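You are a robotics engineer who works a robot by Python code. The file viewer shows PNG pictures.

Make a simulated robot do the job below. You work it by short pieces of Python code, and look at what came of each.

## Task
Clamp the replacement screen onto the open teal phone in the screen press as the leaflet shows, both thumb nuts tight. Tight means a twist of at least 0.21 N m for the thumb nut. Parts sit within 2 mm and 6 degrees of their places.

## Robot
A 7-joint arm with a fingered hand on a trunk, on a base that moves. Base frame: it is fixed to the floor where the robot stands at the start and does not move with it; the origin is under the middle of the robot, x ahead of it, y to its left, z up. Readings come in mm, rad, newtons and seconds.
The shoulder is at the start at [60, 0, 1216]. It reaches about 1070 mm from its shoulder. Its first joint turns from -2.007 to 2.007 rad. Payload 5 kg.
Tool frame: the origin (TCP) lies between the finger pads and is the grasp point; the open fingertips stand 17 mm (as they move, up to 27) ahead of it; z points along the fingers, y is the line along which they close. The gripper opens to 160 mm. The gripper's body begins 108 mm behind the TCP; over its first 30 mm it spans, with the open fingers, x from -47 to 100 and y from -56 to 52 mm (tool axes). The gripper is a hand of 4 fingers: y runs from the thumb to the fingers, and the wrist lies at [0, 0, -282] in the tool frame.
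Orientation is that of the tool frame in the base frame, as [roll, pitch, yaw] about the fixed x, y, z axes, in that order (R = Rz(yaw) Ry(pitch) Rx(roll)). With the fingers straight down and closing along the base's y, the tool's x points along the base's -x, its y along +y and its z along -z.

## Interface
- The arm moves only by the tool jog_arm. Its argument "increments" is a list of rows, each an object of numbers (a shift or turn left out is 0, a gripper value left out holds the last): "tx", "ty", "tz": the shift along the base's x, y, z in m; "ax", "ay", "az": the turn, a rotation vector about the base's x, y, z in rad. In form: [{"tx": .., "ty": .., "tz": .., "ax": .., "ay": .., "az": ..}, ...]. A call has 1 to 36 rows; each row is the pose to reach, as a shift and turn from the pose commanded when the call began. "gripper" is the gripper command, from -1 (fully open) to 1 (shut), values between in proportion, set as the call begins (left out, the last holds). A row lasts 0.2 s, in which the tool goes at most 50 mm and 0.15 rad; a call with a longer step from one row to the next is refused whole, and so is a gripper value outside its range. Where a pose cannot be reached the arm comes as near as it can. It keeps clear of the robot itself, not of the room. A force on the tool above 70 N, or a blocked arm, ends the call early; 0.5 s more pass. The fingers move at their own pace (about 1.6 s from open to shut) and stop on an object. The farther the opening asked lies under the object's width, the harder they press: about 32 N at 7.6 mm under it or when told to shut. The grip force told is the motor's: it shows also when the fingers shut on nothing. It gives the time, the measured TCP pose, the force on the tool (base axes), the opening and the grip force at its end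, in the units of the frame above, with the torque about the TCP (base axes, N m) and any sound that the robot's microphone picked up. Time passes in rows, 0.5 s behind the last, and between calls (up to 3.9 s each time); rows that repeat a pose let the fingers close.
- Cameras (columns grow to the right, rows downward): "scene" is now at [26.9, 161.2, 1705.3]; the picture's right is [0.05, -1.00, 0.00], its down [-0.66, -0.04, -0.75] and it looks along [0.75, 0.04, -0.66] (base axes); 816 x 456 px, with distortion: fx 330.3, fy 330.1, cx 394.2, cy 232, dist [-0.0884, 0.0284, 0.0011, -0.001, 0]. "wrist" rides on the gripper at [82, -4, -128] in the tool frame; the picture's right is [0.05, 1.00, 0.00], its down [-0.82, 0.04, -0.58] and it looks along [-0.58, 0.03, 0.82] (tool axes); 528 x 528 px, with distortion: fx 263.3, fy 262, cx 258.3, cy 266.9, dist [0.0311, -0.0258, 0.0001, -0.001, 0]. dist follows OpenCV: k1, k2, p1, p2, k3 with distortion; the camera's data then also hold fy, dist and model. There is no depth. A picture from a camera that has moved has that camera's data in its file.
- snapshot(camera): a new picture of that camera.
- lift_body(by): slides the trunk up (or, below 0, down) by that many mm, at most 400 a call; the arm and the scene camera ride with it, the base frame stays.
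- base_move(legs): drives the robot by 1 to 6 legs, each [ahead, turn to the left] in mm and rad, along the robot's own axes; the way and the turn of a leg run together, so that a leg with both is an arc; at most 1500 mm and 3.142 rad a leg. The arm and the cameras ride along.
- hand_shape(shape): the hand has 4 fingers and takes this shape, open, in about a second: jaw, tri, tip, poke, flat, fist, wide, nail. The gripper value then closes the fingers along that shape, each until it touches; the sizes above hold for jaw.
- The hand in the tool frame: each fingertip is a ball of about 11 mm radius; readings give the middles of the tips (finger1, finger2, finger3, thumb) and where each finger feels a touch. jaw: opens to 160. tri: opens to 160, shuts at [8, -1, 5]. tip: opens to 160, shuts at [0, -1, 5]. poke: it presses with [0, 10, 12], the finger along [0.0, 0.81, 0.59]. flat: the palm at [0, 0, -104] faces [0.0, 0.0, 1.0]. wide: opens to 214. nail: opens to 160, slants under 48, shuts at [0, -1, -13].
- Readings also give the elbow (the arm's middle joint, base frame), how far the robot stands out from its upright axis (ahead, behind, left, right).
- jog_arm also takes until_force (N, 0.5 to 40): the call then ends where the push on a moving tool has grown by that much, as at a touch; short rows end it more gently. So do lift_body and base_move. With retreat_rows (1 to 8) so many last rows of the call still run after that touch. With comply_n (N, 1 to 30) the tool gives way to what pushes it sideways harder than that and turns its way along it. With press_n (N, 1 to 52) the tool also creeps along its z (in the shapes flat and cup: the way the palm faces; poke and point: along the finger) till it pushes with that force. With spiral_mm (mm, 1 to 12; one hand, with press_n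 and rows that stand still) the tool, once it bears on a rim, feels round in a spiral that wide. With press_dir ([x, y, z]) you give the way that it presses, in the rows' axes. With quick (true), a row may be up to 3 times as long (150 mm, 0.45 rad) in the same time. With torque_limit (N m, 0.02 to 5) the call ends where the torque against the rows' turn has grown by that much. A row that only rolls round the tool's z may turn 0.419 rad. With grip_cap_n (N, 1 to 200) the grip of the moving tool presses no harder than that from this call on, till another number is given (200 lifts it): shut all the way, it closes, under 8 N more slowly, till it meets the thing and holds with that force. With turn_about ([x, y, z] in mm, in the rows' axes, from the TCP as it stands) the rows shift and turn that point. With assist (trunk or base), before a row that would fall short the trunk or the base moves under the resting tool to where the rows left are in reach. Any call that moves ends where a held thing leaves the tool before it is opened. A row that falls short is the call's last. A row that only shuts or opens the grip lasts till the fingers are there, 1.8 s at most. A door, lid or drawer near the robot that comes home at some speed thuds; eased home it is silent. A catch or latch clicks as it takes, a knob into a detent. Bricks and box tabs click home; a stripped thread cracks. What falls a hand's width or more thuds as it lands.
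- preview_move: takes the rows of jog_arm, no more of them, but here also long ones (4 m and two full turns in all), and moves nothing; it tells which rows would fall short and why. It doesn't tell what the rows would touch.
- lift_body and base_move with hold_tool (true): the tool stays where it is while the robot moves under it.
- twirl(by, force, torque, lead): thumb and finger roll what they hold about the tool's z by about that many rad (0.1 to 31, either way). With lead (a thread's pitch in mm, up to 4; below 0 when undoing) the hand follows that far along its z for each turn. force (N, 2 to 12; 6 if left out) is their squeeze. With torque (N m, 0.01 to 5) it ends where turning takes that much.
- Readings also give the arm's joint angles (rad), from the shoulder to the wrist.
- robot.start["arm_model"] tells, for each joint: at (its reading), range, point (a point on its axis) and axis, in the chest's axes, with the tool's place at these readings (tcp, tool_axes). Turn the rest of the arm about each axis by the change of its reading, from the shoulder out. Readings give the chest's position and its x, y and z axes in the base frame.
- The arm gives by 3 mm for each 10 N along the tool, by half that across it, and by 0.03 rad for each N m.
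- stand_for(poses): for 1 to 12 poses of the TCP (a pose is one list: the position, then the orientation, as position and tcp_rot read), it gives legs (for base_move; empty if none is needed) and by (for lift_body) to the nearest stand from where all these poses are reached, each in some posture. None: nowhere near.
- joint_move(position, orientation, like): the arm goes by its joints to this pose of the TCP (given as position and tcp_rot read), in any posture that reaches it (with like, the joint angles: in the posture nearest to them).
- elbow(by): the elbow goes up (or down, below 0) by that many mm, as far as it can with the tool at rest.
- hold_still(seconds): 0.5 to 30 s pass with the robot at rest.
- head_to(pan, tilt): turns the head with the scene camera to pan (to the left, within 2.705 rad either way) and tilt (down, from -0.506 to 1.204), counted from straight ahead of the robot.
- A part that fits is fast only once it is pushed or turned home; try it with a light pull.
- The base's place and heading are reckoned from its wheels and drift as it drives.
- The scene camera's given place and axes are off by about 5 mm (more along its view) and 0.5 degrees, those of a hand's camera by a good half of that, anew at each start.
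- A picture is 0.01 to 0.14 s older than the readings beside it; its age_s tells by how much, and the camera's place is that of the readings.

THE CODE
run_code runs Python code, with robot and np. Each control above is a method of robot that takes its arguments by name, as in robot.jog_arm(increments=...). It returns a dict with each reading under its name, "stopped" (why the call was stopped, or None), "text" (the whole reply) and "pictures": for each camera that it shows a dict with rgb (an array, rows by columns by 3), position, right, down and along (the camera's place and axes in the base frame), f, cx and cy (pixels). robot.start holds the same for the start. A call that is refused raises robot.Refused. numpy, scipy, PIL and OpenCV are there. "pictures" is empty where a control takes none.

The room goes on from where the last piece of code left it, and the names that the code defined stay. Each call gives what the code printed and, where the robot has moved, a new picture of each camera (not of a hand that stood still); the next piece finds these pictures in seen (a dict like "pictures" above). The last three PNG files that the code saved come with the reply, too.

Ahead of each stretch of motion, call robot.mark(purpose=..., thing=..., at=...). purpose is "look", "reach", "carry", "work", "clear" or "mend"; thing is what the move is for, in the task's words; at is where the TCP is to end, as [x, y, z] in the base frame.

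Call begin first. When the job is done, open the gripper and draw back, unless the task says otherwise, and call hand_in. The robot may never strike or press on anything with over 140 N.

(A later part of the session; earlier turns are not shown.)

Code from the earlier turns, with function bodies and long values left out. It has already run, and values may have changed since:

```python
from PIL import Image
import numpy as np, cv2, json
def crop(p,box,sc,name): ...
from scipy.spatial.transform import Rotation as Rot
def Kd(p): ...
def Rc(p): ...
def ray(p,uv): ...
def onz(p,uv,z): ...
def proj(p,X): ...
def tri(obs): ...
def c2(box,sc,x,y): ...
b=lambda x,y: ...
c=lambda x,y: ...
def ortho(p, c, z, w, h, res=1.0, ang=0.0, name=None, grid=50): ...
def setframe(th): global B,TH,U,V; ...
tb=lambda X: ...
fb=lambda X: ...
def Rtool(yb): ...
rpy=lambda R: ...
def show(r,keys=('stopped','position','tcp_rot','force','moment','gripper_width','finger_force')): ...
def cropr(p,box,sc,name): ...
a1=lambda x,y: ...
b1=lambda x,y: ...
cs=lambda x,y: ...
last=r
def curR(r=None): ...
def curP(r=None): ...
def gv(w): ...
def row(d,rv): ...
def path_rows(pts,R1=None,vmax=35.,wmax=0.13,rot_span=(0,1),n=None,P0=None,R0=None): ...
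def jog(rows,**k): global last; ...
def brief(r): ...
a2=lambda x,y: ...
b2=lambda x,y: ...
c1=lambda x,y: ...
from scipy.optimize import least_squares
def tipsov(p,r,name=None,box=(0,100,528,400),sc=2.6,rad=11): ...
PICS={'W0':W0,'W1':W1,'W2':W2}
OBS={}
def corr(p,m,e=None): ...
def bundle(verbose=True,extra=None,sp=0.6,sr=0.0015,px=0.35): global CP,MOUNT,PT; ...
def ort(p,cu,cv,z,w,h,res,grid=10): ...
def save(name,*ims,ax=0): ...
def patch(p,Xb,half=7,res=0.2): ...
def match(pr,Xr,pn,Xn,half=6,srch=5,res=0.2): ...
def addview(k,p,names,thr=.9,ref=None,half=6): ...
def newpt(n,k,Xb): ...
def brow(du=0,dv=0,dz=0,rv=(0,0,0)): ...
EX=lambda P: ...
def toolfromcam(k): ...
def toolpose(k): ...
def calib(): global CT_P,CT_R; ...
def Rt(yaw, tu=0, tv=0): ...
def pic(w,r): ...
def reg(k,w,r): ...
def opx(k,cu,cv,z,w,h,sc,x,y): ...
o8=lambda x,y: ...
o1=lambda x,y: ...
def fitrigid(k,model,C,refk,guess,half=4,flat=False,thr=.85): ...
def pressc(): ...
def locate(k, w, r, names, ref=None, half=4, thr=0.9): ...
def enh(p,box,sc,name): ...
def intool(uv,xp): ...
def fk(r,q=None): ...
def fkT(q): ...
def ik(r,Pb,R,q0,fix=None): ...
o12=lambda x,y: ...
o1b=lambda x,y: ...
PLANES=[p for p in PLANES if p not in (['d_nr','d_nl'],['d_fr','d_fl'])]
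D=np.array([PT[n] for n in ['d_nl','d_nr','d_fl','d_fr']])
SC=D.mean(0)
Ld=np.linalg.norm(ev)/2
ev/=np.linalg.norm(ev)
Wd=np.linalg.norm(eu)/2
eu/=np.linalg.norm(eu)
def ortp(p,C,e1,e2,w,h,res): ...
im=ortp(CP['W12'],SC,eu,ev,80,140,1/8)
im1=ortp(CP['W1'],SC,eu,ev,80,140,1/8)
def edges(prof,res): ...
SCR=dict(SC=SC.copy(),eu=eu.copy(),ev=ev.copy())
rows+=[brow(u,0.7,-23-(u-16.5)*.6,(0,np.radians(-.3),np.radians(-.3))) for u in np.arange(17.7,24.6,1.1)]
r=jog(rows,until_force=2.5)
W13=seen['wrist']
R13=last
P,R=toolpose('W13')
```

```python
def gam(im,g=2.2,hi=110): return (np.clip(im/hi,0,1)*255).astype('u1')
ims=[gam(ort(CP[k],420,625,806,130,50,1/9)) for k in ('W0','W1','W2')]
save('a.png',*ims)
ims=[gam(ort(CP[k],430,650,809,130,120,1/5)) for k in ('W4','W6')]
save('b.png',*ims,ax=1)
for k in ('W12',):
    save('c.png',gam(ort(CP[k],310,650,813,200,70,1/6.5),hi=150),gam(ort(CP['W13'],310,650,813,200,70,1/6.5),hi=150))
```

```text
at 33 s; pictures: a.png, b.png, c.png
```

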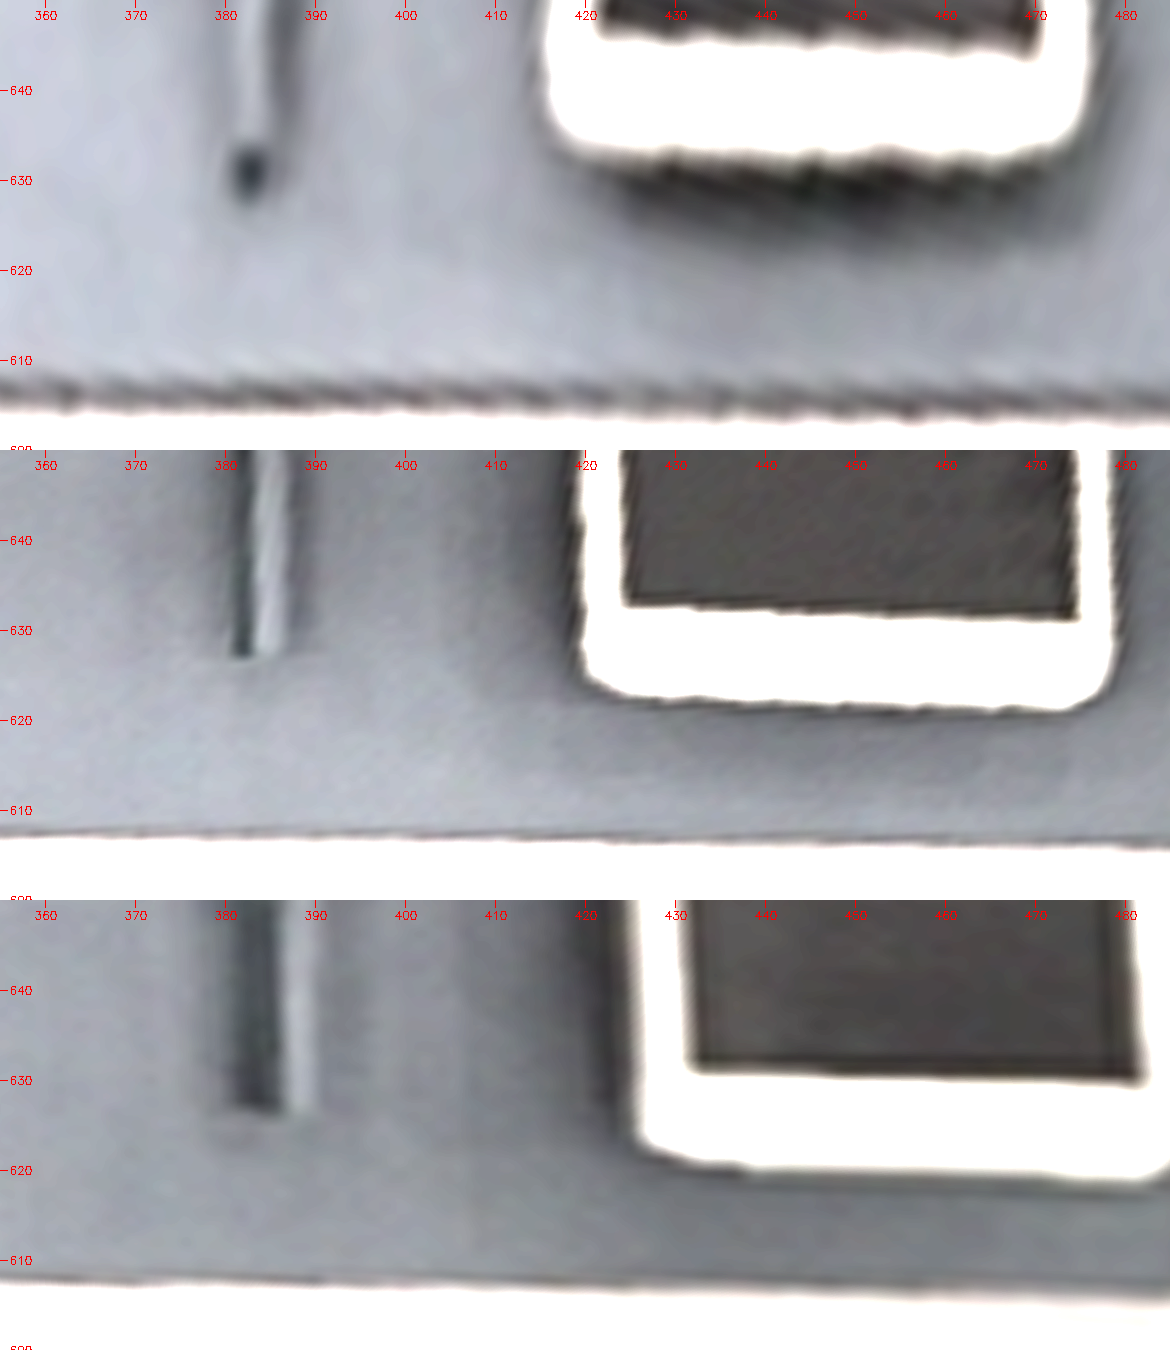

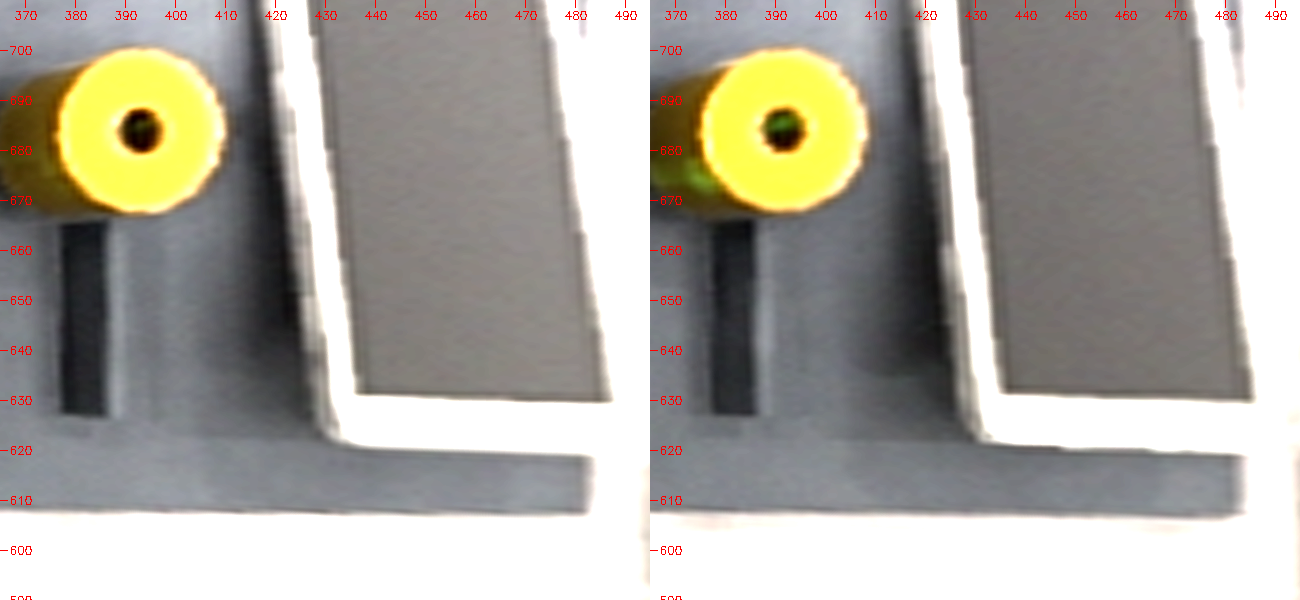

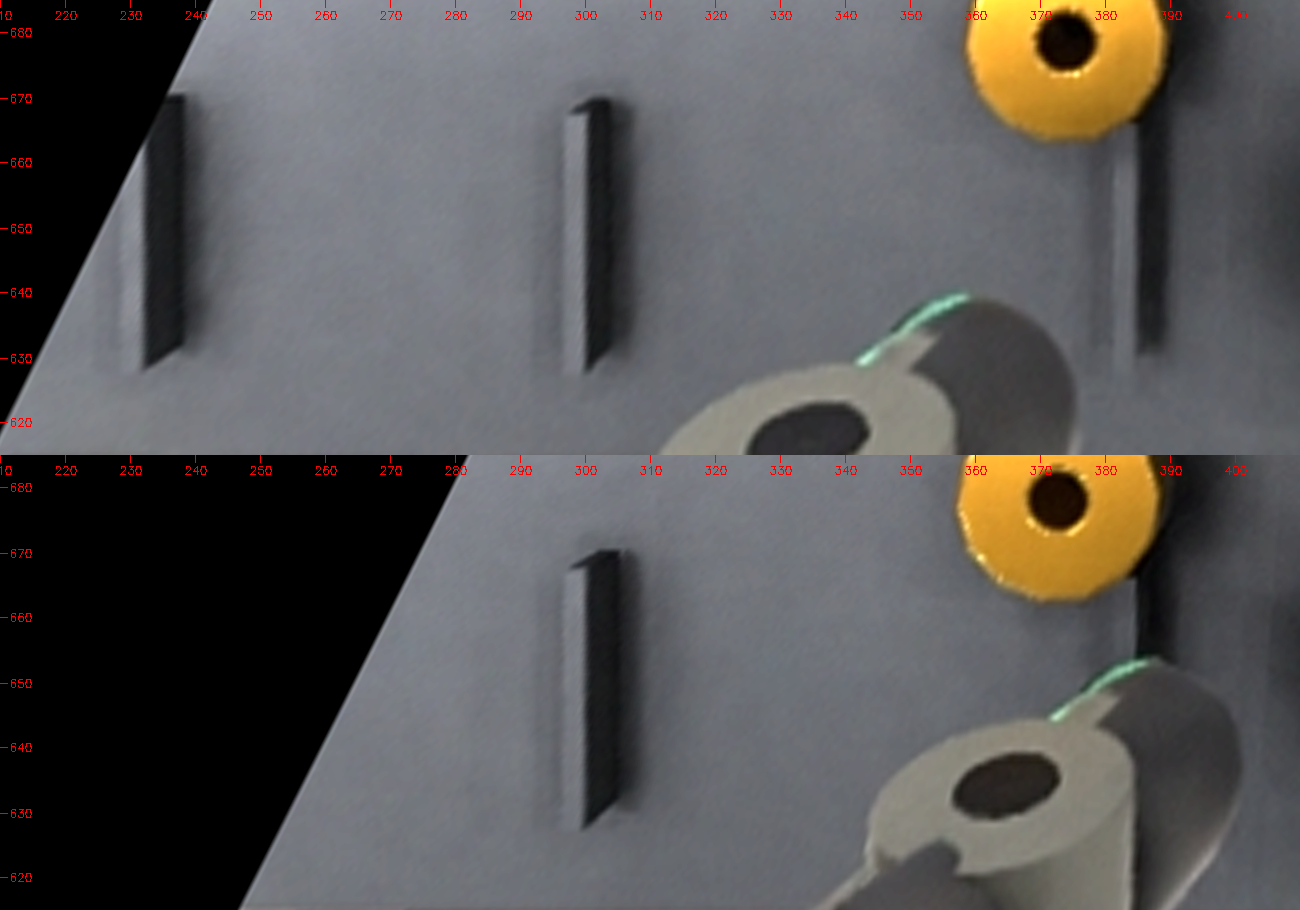

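```python
rv=np.radians([.3,-.95,.35])
rows=[brow(-0.2,.4,-2,rv*.6),brow(0.2,.9,-5,rv),brow(0.7,1.3,-9,rv),brow(1.0,1.4,-13,rv),brow(1.1,1.4,-16,rv)]
r=jog(rows,gripper=gv(59.6),until_force=4)
```

```text
t 34.1 stop None | pos [437.85 655.29 833.  ] yaw -0.98 tilt(u,v) 3.30 0.17 | F [-0.3 -0.2  0.4] M [-0.01 -0.02 -0.03] | w 59.8 f 0.0
    {'fingertips': [[30.7, 40.0, 5.8], [-0.3, 39.1, 6.0], [-29.5, 38.9, 6.2], [0.2, -42.2, 4.5]], 'joint angles': [0.264, 1.014, -0.684, 1.778, 0.747, 0.768, -0.084], "joints allow a turn about the tool's z of": [3.491, -4.189]}
at 34 s; pictures: scene, wrist
```

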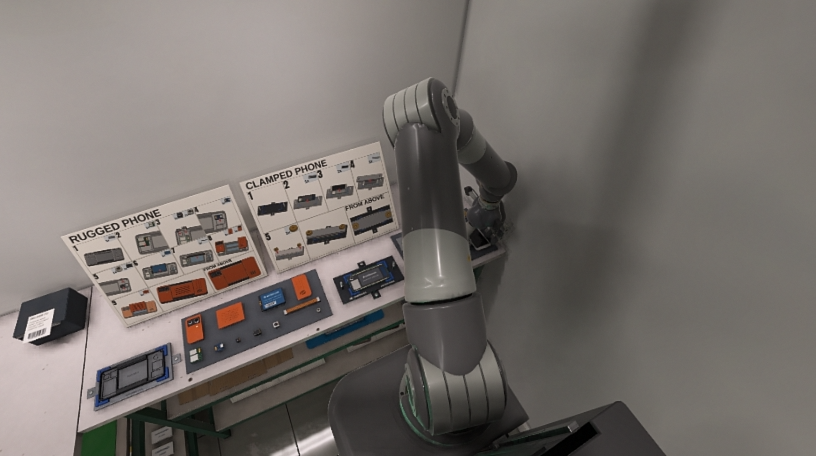

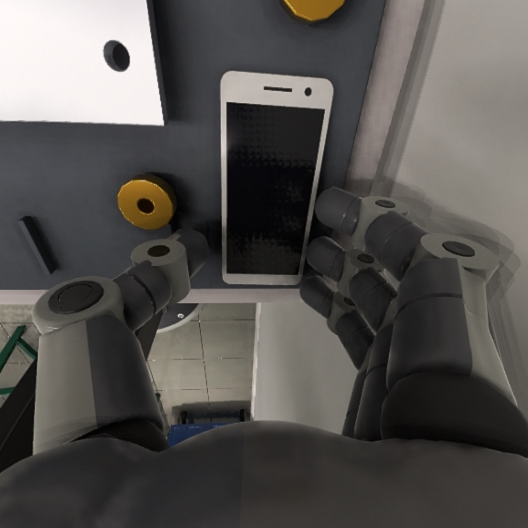

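```python
SN=['d_nl','d_nr','d_fl','d_fr','ear','scam']
def gaps(k,r):
    P,R=toolpose(k);y=tb(R[:,1]);z=tb(R[:,2]);print('TCP',P,'yaw/tilt',np.degrees([np.arctan2(y[1],y[0]),z[0],z[1]]),'knuckle',tb(fb(P)+R@[31,78.6+.19*(r['gripper_width']-63),-53.8]))
    for t in r['fingertips']:
        X=tb(fb(P)+R@t);a=(X[1]-SCR['SC'][1])/SCR['ev'][1];c_=SCR['SC']+a*SCR['ev'];print('  tip',X,'edges u %.1f %.1f z %.1f'%(c_[0]+.2-27.8,c_[0]+.2+27.8,c_[2]))
W14=seen['wrist'];R14=last
locate('W14',W14,R14,['nutA','holeR','plFR']+SN,'W13');gaps('W14',R14)
tipsov(CP['W14'],R14,'b.png',(120,140,400,340),4.5)
```

```text
W14 ['nutA', 'holeR', 'plFR', 'd_nl', 'd_fl', 'd_fr', 'ear', 'scam'] shift [ 0.16  0.71 -0.12] rms 1.46 TCP [438.25 656.02 833.33] read [437.85 655.29 833.  ]
TCP [438.25 656.02 833.33] yaw/tilt [-0.83  3.3   0.15] knuckle [513.45 685.74 891.64]
  tip [478.95 686.15 829.95] edges u 417.1 472.7 z 813.7
  tip [477.62 655.17 829.59] edges u 416.0 471.6 z 816.7
  tip [477.02 625.97 829.28] edges u 414.9 470.5 z 819.5
  tip [396.39 656.84 826.4 ] edges u 416.0 471.6 z 816.5
at 34 s; pictures: b.png
```

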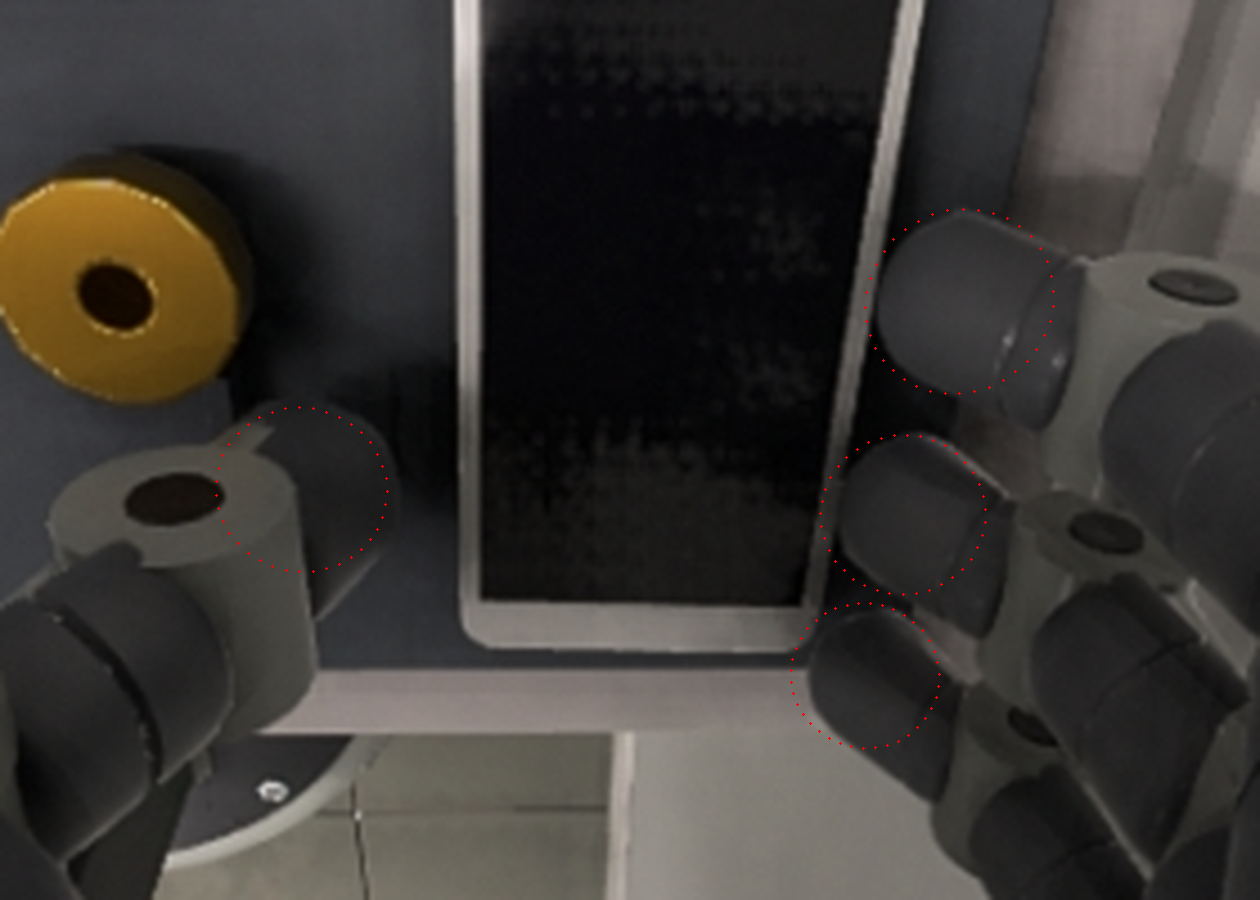

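```python
rows=[brow(min(.6,-z*.25),0,z,np.radians([0,0,.3])) for z in np.arange(-1.3,-10.5,-1.15)]
r=jog(rows,until_force=2.5)
```

```text
t 35.3 stop stopped in row 3: the force on the tool changed by as much as was asked; the commanded pose now lies on the row's line, as far along as the tool got | pos [437.67 655.91 830.3 ] yaw -0.41 tilt(u,v) 3.30 0.15 | F [-1.57  1.19  0.  ] M [-0.01 -0.11  0.01] | w 59.8 f 0.0
    {'fingertips': [[30.7, 40.0, 5.8], [-0.3, 39.1, 6.0], [-29.5, 38.9, 6.2], [0.2, -42.2, 4.5]], 'touch': [[30.4, 77.8, -54.2], [0.1, 77.8, -53.8], None, None], 'joint angles': [0.269, 1.016, -0.681, 1.777, 0.749, 0.763, -0.093], "joints allow a turn about the tool's z of": [3.491, -4.189], 'stopped in row 3': "the force on the tool changed by as much as was asked; the commanded pose now lies on the row's line, as far along as the tool got"}
at 35 s; pictures: scene, wrist
```

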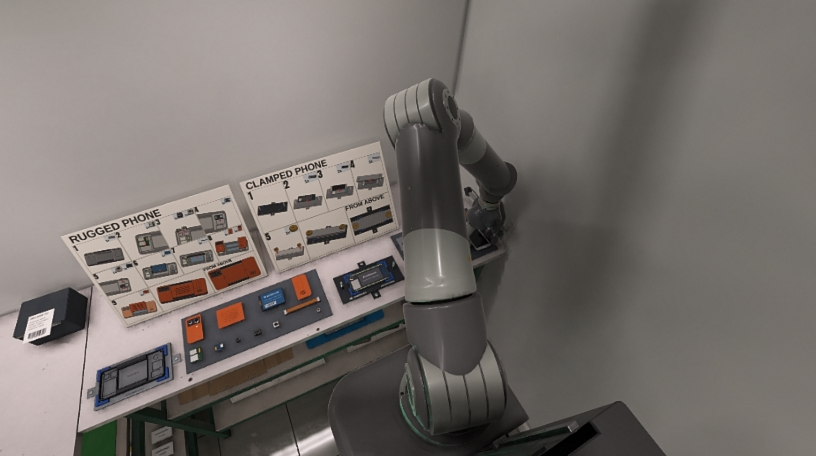

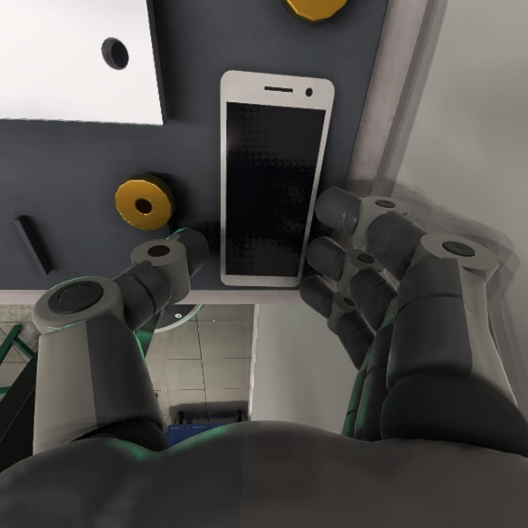

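```python
W15=seen['wrist'];R15=last
locate('W15',W15,R15,['nutA','holeR','plFR'],'W13');gaps('W15',R15)
SM={n:PT[n].copy() for n in SN if n!='ear'};SCC=SCR['SC']+2*SCR['ev']+[.2,0,0]
x=fitrigid('W15',SM,SCC,'W12',SCC.copy(),thr=.8);print(SCC)
tipsov(CP['W15'],R15,'b.png',(120,60,400,340),4.5)
```

```text
W15 ['nutA', 'holeR', 'plFR'] shift [0.71 0.33 0.7 ] rms 0.11 TCP [438.75 655.92 831.27] read [437.67 655.91 830.3 ]
TCP [438.75 655.92 831.27] yaw/tilt [-0.33  3.36  0.14] knuckle [513.62 686.34 889.64]
  tip [479.19 686.4  827.91] edges u 417.1 472.7 z 813.7
  tip [478.13 655.41 827.57] edges u 416.0 471.6 z 816.6
  tip [477.78 626.21 827.28] edges u 414.9 470.5 z 819.5
  tip [396.89 656.37 824.3 ] edges u 416.0 471.6 z 816.6
W15 n 4 centre [444.61 682.49 814.09] rot [-0.19 -1.21  0.11] rms px 0.03426401452815787
[444.77 682.51 814.03]
at 35 s; pictures: b.png
```

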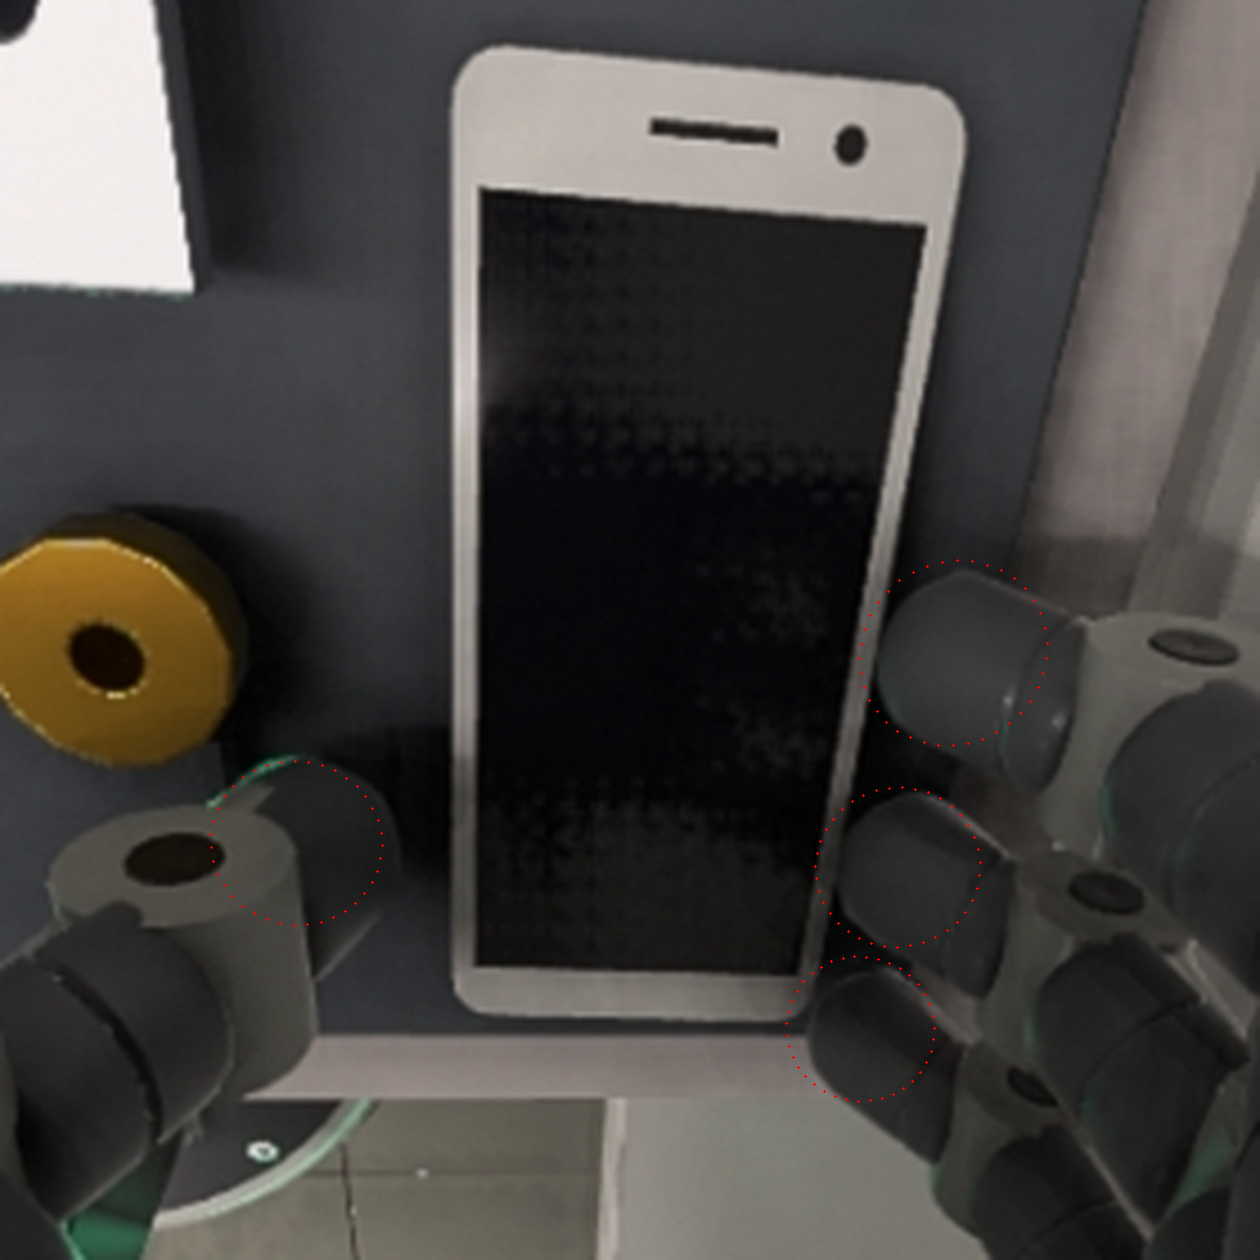

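```python
rows=[brow(-0.35,0,z) for z in np.arange(-1.0,-7.1,-1.0)]
r=jog(rows,until_force=3.5)
```

```text
t 37.6 stop stopped in row 7: the force on the tool changed by as much as was asked; the commanded pose now lies on the row's line, as far along as the tool got | pos [439.2  656.47 826.1 ] yaw -0.46 tilt(u,v) 3.24 0.09 | F [0.77 0.55 1.3 ] M [ 0.    0.06 -0.03] | w 58.3 f 0.1
    {'fingertips': [[30.6, 40.1, 7.9], [-0.4, 39.7, 6.7], [-29.5, 38.9, 6.2], [0.2, -42.2, 4.5]], 'touch': [None, None, [-30.2, 77.6, -54.2], [-1.7, -46.7, 17.1]], 'joint angles': [0.274, 1.025, -0.674, 1.772, 0.754, 0.759, -0.094], "joints allow a turn about the tool's z of": [3.491, -4.189], 'stopped in row 7': "the force on the tool changed by as much as was asked; the commanded pose now lies on the row's line, as far along as the tool got"}
at 38 s; pictures: scene, wrist
```

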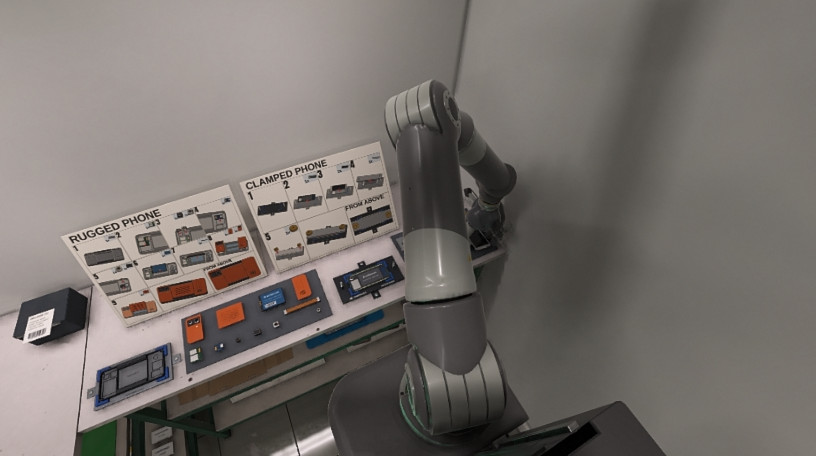

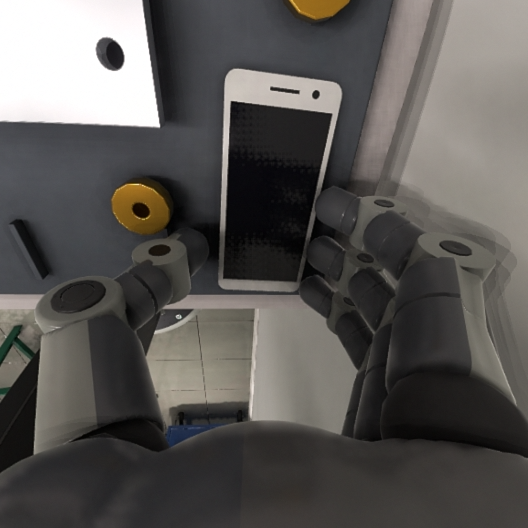

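```python
W16=seen['wrist'];R16=last
locate('W16',W16,R16,['nutA','holeR','plFR'],'W13');gaps('W16',R16)
x=fitrigid('W16',SM,SCC,'W12',SCC.copy(),thr=.8);print(SCC)
tipsov(CP['W16'],R16,'b.png',(120,60,400,340),4.5)
```

```text
W16 ['nutA', 'holeR', 'plFR'] shift [ 0.   -0.13  0.43] rms 0.19 TCP [438.85 656.23 826.57] read [439.2  656.47 826.1 ]
TCP [438.85 656.23 826.57] yaw/tilt [-0.42  3.26  0.07] knuckle [513.58 686.6  884.76]
  tip [479.55 686.55 821.02] edges u 417.1 472.7 z 813.6
  tip [478.86 655.55 822.14] edges u 416.0 471.6 z 816.6
  tip [477.82 626.46 822.55] edges u 414.9 470.5 z 819.4
  tip [396.98 656.75 819.68] edges u 416.0 471.6 z 816.5
W16 n 4 centre [445.27 682.69 814.62] rot [ 0.08  0.22 -1.98] rms px 0.06311711203175904
[444.77 682.51 814.03]
at 38 s; pictures: b.png
```

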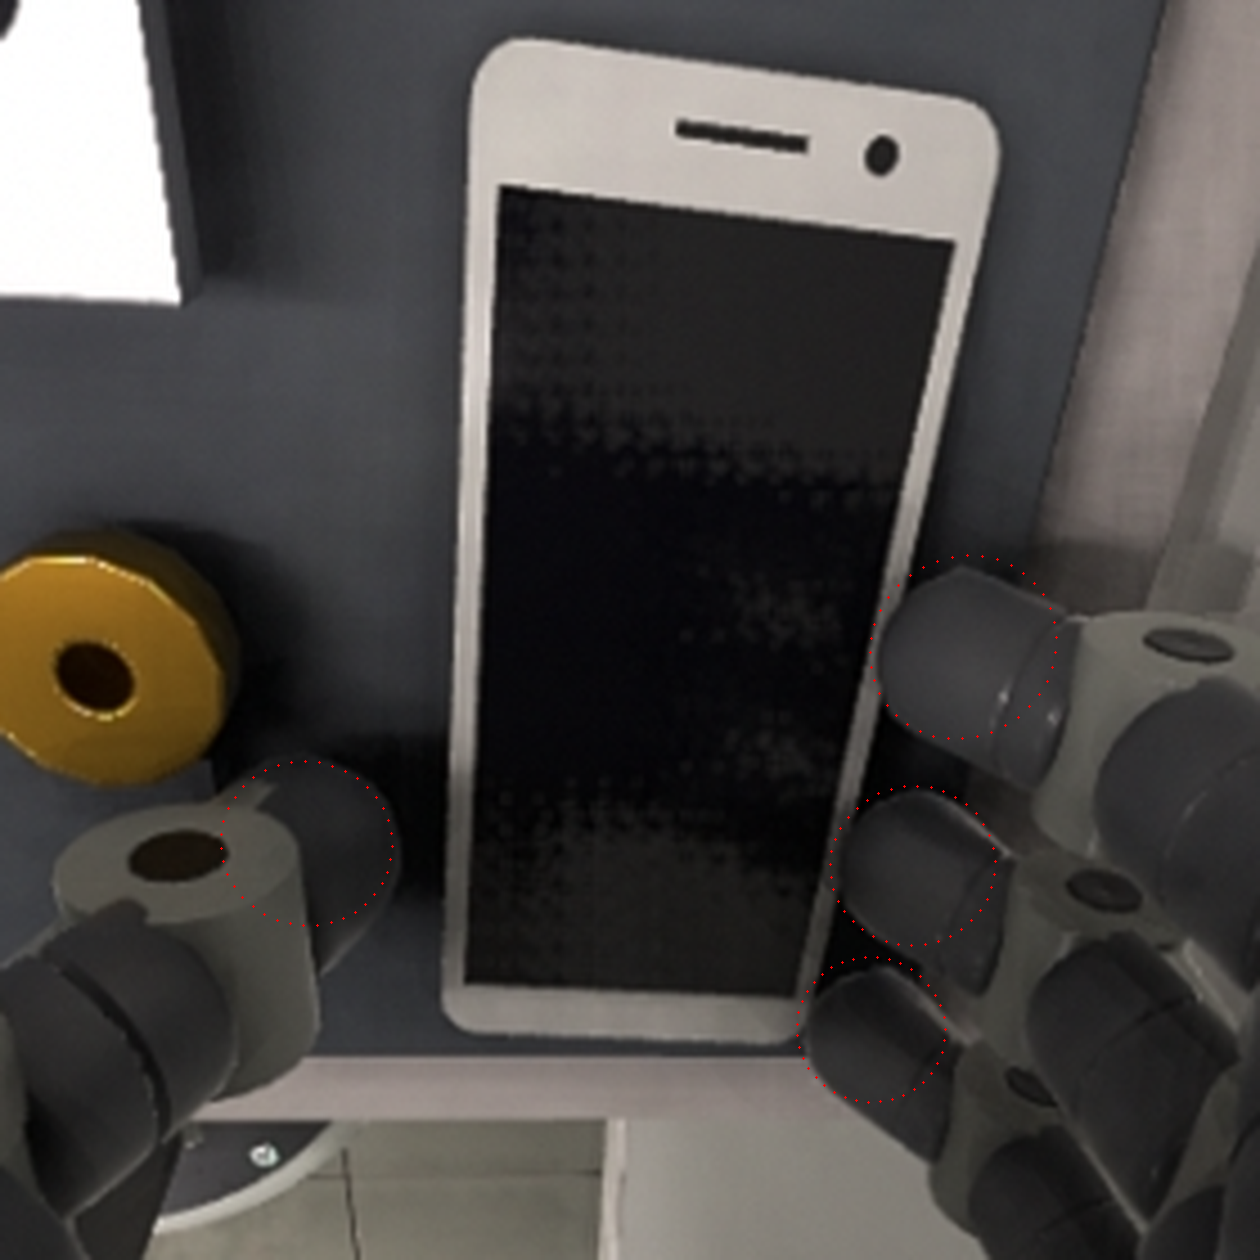

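```python
rv=np.radians([0,1.7,0])
rows=[brow(-.5,0,0,rv*.1),brow(-1.1,0,-.4,rv*.5),brow(-1.5,0,-.9,rv)]+[brow(-1.6,0,z,rv) for z in (-1.6,-2.3,-3.0,-3.7,-4.3)]
r=jog(rows,gripper=gv(55.2),grip_cap_n=5,until_force=3)
```

```text
t 39.5 stop stopped in row 7: the force on the tool changed by as much as was asked; the commanded pose now lies on the row's line, as far along as the tool got | pos [436.97 656.84 824.2 ] yaw -0.34 tilt(u,v) 1.58 0.05 | F [ 0.7 -0.4  1.7] M [-0.02  0.01 -0.03] | w 55.0 f 0.1
    {'fingertips': [[29.8, 37.9, 6.2], [0.1, 39.2, 6.2], [-29.3, 38.2, 6.6], [-0.6, -40.0, 3.8]], 'touch': [None, None, None, [0.7, -45.5, 18.5]], 'joint angles': [0.291, 1.031, -0.667, 1.751, 0.731, 0.799, -0.099], "joints allow a turn about the tool's z of": [3.491, -4.189], 'stopped in row 7': "the force on the tool changed by as much as was asked; the commanded pose now lies on the row's line, as far along as the tool got"}
at 40 s; pictures: scene, wrist
```

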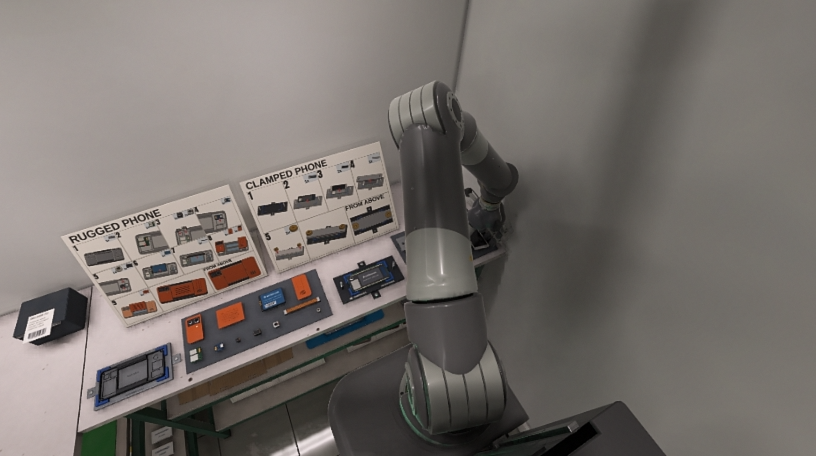

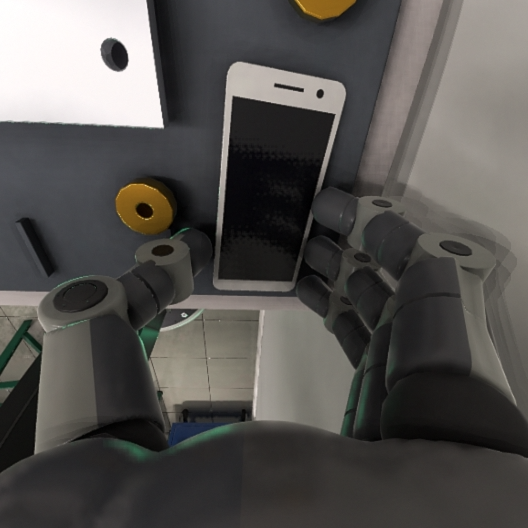

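```python
W17=seen['wrist'];R17=last
locate('W17',W17,R17,['nutA','holeR','plFR'],'W13');gaps('W17',R17)
x=fitrigid('W17',SM,SCC,'W12',SCC+[-2,0,0],thr=.8);print(SCC)
tipsov(CP['W17'],R17,'b.png',(120,60,400,340),4.5)
```

```text
W17 ['nutA', 'holeR', 'plFR'] shift [ 0.15 -0.08  0.29] rms 0.16 TCP [437.3  656.45 824.88] read [436.97 656.84 824.2 ]
TCP [437.3  656.45 824.88] yaw/tilt [-0.33  1.57  0.01] knuckle [513.05 687.   880.79]
  tip [475.53 686.04 819.73] edges u 417.1 472.7 z 813.7
  tip [476.66 656.33 819.76] edges u 416.0 471.6 z 816.6
  tip [475.5  626.94 819.32] edges u 414.9 470.5 z 819.4
  tip [397.42 656.08 819.98] edges u 416.0 471.6 z 816.6
W17 n 3 centre [442.01 684.11 808.26] rot [ 9.3   3.68 -4.43] rms px 0.15085676928129568
[444.77 682.51 814.03]
at 40 s; pictures: b.png
```

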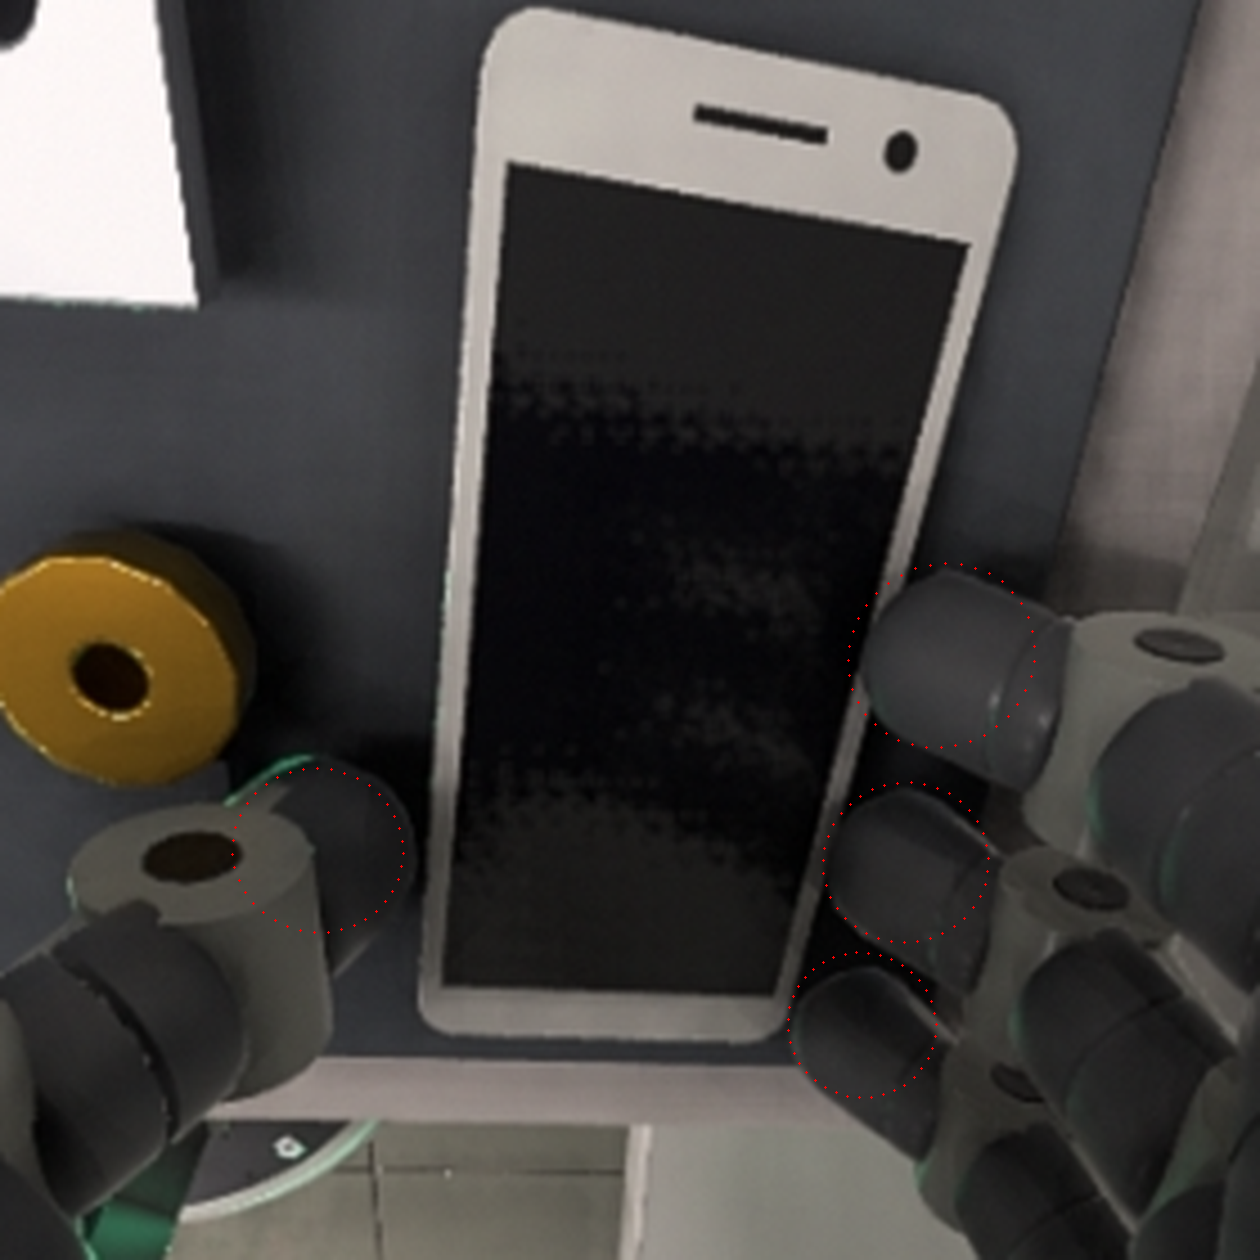

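```python
# screen model in its own axes (x right, y toward the earpiece), origin at the outline's centre on the top face
def edgefit(q,x0,segs,verbose=True,prior=None,it=4,rng=3.0):
    G=cv2.cvtColor(q['rgb'],cv2.COLOR_RGB2GRAY).astype('f4');x=np.array(x0,float)
    for _ in range(it):
        Xs=[];Ps=[];Ns=[]
        for A,Bp,pol in segs:
            A=np.array(A,float);Bp=np.array(Bp,float);n=int(np.linalg.norm(Bp-A)/1.5)+2
            Xm=A+np.linspace(0,1,n)[:,None]*(Bp-A);T=lambda X:proj(q,fb(Rot.from_rotvec(x[3:6]).apply(X)+x[:3]))
            d=(Bp-A)/np.linalg.norm(Bp-A);uv=T(Xm);tg=T(Xm+d)-uv;tg/=np.linalg.norm(tg,axis=1)[:,None];nn=np.c_[tg[:,1],-tg[:,0]]
            out=T(Xm+np.cross(d,[0,0,1.]))-uv;nn*=np.sign((nn*out).sum(1))[:,None]   # right of the segment
            tt=np.arange(-rng,rng+.01,.1);pts=(uv[:,None]+tt[None,:,None]*nn[:,None]).astype('f4')
            pr=cv2.remap(G,pts[...,0],pts[...,1],cv2.INTER_CUBIC);g=cv2.GaussianBlur(np.gradient(pr,axis=1)*pol,(0,0),3,sigmaY=.01)
            j=g.argmax(1);m=g.max(1);ok=(j>1)&(j<len(tt)-2)&(m>0.45*np.median(m))&(m>.8)&(uv.min(1)>4)&(uv.max(1)<523)
            Xs+=list(Xm[ok]);Ps+=list(uv[ok]+tt[j[ok],None]*nn[ok]);Ns+=list(nn[ok])
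        Xs,Ps,Ns=map(np.array,(Xs,Ps,Ns))
        def f(x):
            e=((proj(q,fb(Rot.from_rotvec(x[3:6]).apply(Xs)+x[:3]))-Ps)*Ns).sum(1)/.2
            return e if prior is None else np.r_[e,prior(x)]
        o=least_squares(f,x,loss='cauchy',x_scale=[1,1,1,.01,.01,.01]);x=o.x;rng=max(1.5,rng*.7)
    Rm=Rot.from_rotvec(x[3:6]).as_matrix()
    if verbose:print('n',len(Xs),'med px %.2f'%(np.median(np.abs(o.fun))*.2),'centre',x[:3],'x axis',Rm[:,0].round(4).tolist(),'y axis',Rm[:,1].round(4).tolist())
    return x
def rect(x0,x1,y0,y1,pol,z=0,m=2): return [((x0+m,y0,z),(x1-m,y0,z),pol),((x1,y0+m,z),(x1,y1-m,z),pol),((x1-m,y1,z),(x0+m,y1,z),pol),((x0,y1-m,z),(x0,y0+m,z),pol)]
SSEG=rect(-24.7,24.7,-51.8,47.85,1)+[((22,60.5,0),(-22,60.5,0),-1)]
x12=edgefit(CP['W12'],np.r_[SCC,Rot.from_matrix(np.array([SCR['eu'],SCR['ev'],np.cross(SCR['eu'],SCR['ev'])]).T).as_rotvec()],SSEG)
edgefit(CP['W14'],x12,SSEG);x16=edgefit(CP['W16'],x12+[0,0,0,0,0,-.035],SSEG)
cc=np.array([c2((120,60),4.5,*p) for p in [(508,162),(970,245),(441,985),(773,996)]]);Xm=np.array([[-24.7,47.85,0],[24.7,47.85,0],[-24.7,-51.8,0],[24.7,-51.8,0]])
x17=least_squares(lambda x:(proj(CP['W17'],fb(Rot.from_rotvec(x[3:]).apply(Xm)+x[:3]))-cc).ravel(),x16).x
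x17=edgefit(CP['W17'],x17,SSEG)
def scr_at(x,pts): return Rot.from_rotvec(x[3:]).apply(pts)+x[:3]
print(scr_at(x17,[[27.75,4,0],[27.75,-26,0],[27.75,-55,0],[-27.75,-28,0],[-27.75,58,0],[27.75,58,0]]))
```

```text
n 204 med px 0.10 centre [444.74 682.85 814.04] x axis [0.9991, -0.0305, 0.0294] y axis [0.0331, 0.9951, -0.0929]
n 221 med px 0.11 centre [444.59 682.88 814.77] x axis [0.9988, -0.028, 0.0411] y axis [0.0315, 0.9957, -0.0868]
n 222 med px 0.11 centre [445.27 683.04 814.78] x axis [0.9978, -0.0663, 0.0025] y axis [0.0663, 0.9943, -0.0838]
n 212 med px 0.11 centre [442.44 684.55 815.82] x axis [0.9893, -0.1097, -0.0962] y axis [0.1034, 0.9924, -0.0674]
[[470.3  685.48 812.88]
 [467.2  655.71 814.9 ]
 [464.2  626.93 816.86]
 [412.09 659.81 820.38]
 [420.98 745.15 814.59]
 [475.89 739.07 809.24]]
at 40 s; pictures: none, as the robot has not moved
```

```python
rv=np.radians([0,1.2,0])
rows=[brow(-.2,0,2.0),brow(-.3,-3,2.3),brow(-.4,-8,2.3),brow(-.5,-13,2.3),brow(-.8,-16,2.0,rv*.3),brow(-1.1,-16.3,1.2,rv*.8)]+[brow(-1.2,-16.3,z,rv) for z in (0.4,-.3,-.9,-1.4)]
r=jog(rows,until_force=4)
```

```text
t 41.9 stop None | pos [435.49 639.61 824.2 ] yaw -0.46 tilt(u,v) 0.66 0.05 | F [ 0.7 -0.4  0.1] M [ 0.02 -0.03 -0.02] | w 54.3 f 0.0
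    {'fingertips': [[30.0, 37.9, 7.0], [0.1, 39.2, 6.2], [-29.3, 38.2, 6.6], [-0.6, -40.0, 3.8]], 'touch': [[30.7, 32.9, 15.0], None, None, None], 'joint angles': [0.319, 1.014, -0.653, 1.784, 0.737, 0.791, -0.138], "joints allow a turn about the tool's z of": [3.665, -4.189]}
at 42 s; pictures: scene, wrist
```

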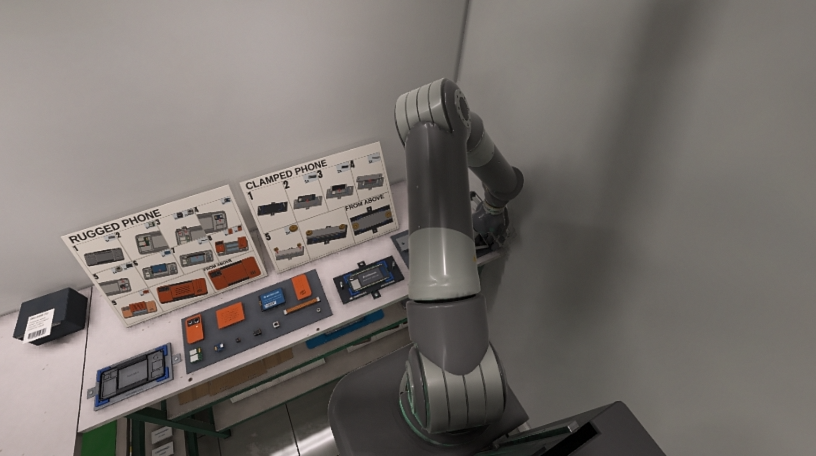

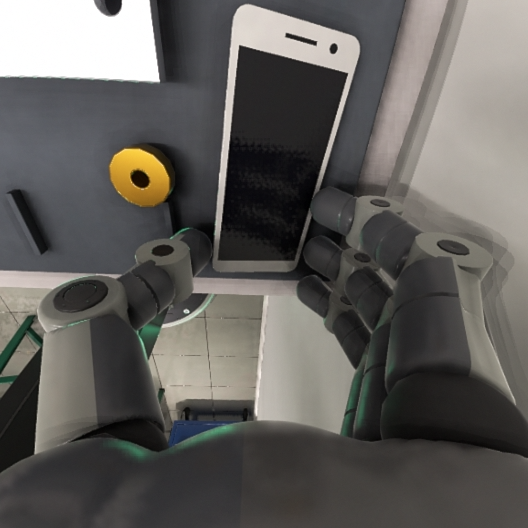

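```python
W18=seen['wrist'];R18=last
locate('W18',W18,R18,['nutA','holeR','plFR'],'W13');gaps('W18',R18)
def segov(q,x,segs,name,box=(120,20,400,340),sc=4):
    im=Image.fromarray(q['rgb']).crop(box);im=np.array(im.resize((int(im.width*sc),int(im.height*sc)),Image.LANCZOS))
    for A,Bp,_ in segs:
        for uv in proj(q,fb(scr_at(x,np.linspace(A,Bp,25)))):cv2.circle(im,(int((uv[0]+.5-box[0])*sc),int((uv[1]+.5-box[1])*sc)),1,(255,0,0),-1)
    Image.fromarray(im).save(name)
x18=edgefit(CP['W18'],x17,SSEG,it=6,rng=7)
print(scr_at(x18,[[27.75,-12,0],[27.75,-42,0],[-27.75,-44,0],[-27.75,58,0],[27.75,58,0],[27.75,-60,0],[-27.75,-60,0]]))
segov(CP['W18'],x18,SSEG,'a.png')
```

```text
W18 ['nutA', 'plFR'] shift [0.57 0.49 0.  ] rms 0.06 TCP [436.15 639.83 824.5 ] read [435.49 639.61 824.2 ]
TCP [436.15 639.83 824.5 ] yaw/tilt [-0.42  0.68 -0.03] knuckle [512.69 670.29 879.2 ]
  tip [474.35 669.55 817.94] edges u 416.5 472.1 z 815.3
  tip [475.42 639.64 818.77] edges u 415.4 471.0 z 818.2
  tip [474.21 610.25 818.37] edges u 414.3 469.9 z 821.0
  tip [396.2  639.53 820.23] edges u 415.4 471.0 z 818.2
n 216 med px 0.10 centre [442.82 684.51 817.5 ] x axis [0.9668, -0.1344, -0.2172] y axis [0.1267, 0.9907, -0.049]
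[[468.13 668.89 812.06]
 [464.33 639.17 813.53]
 [410.42 644.65 825.68]
 [423.34 745.7  820.68]
 [477.   738.25 808.63]
 [462.05 621.34 814.41]
 [408.39 628.8  826.46]]
at 42 s; pictures: a.png
```

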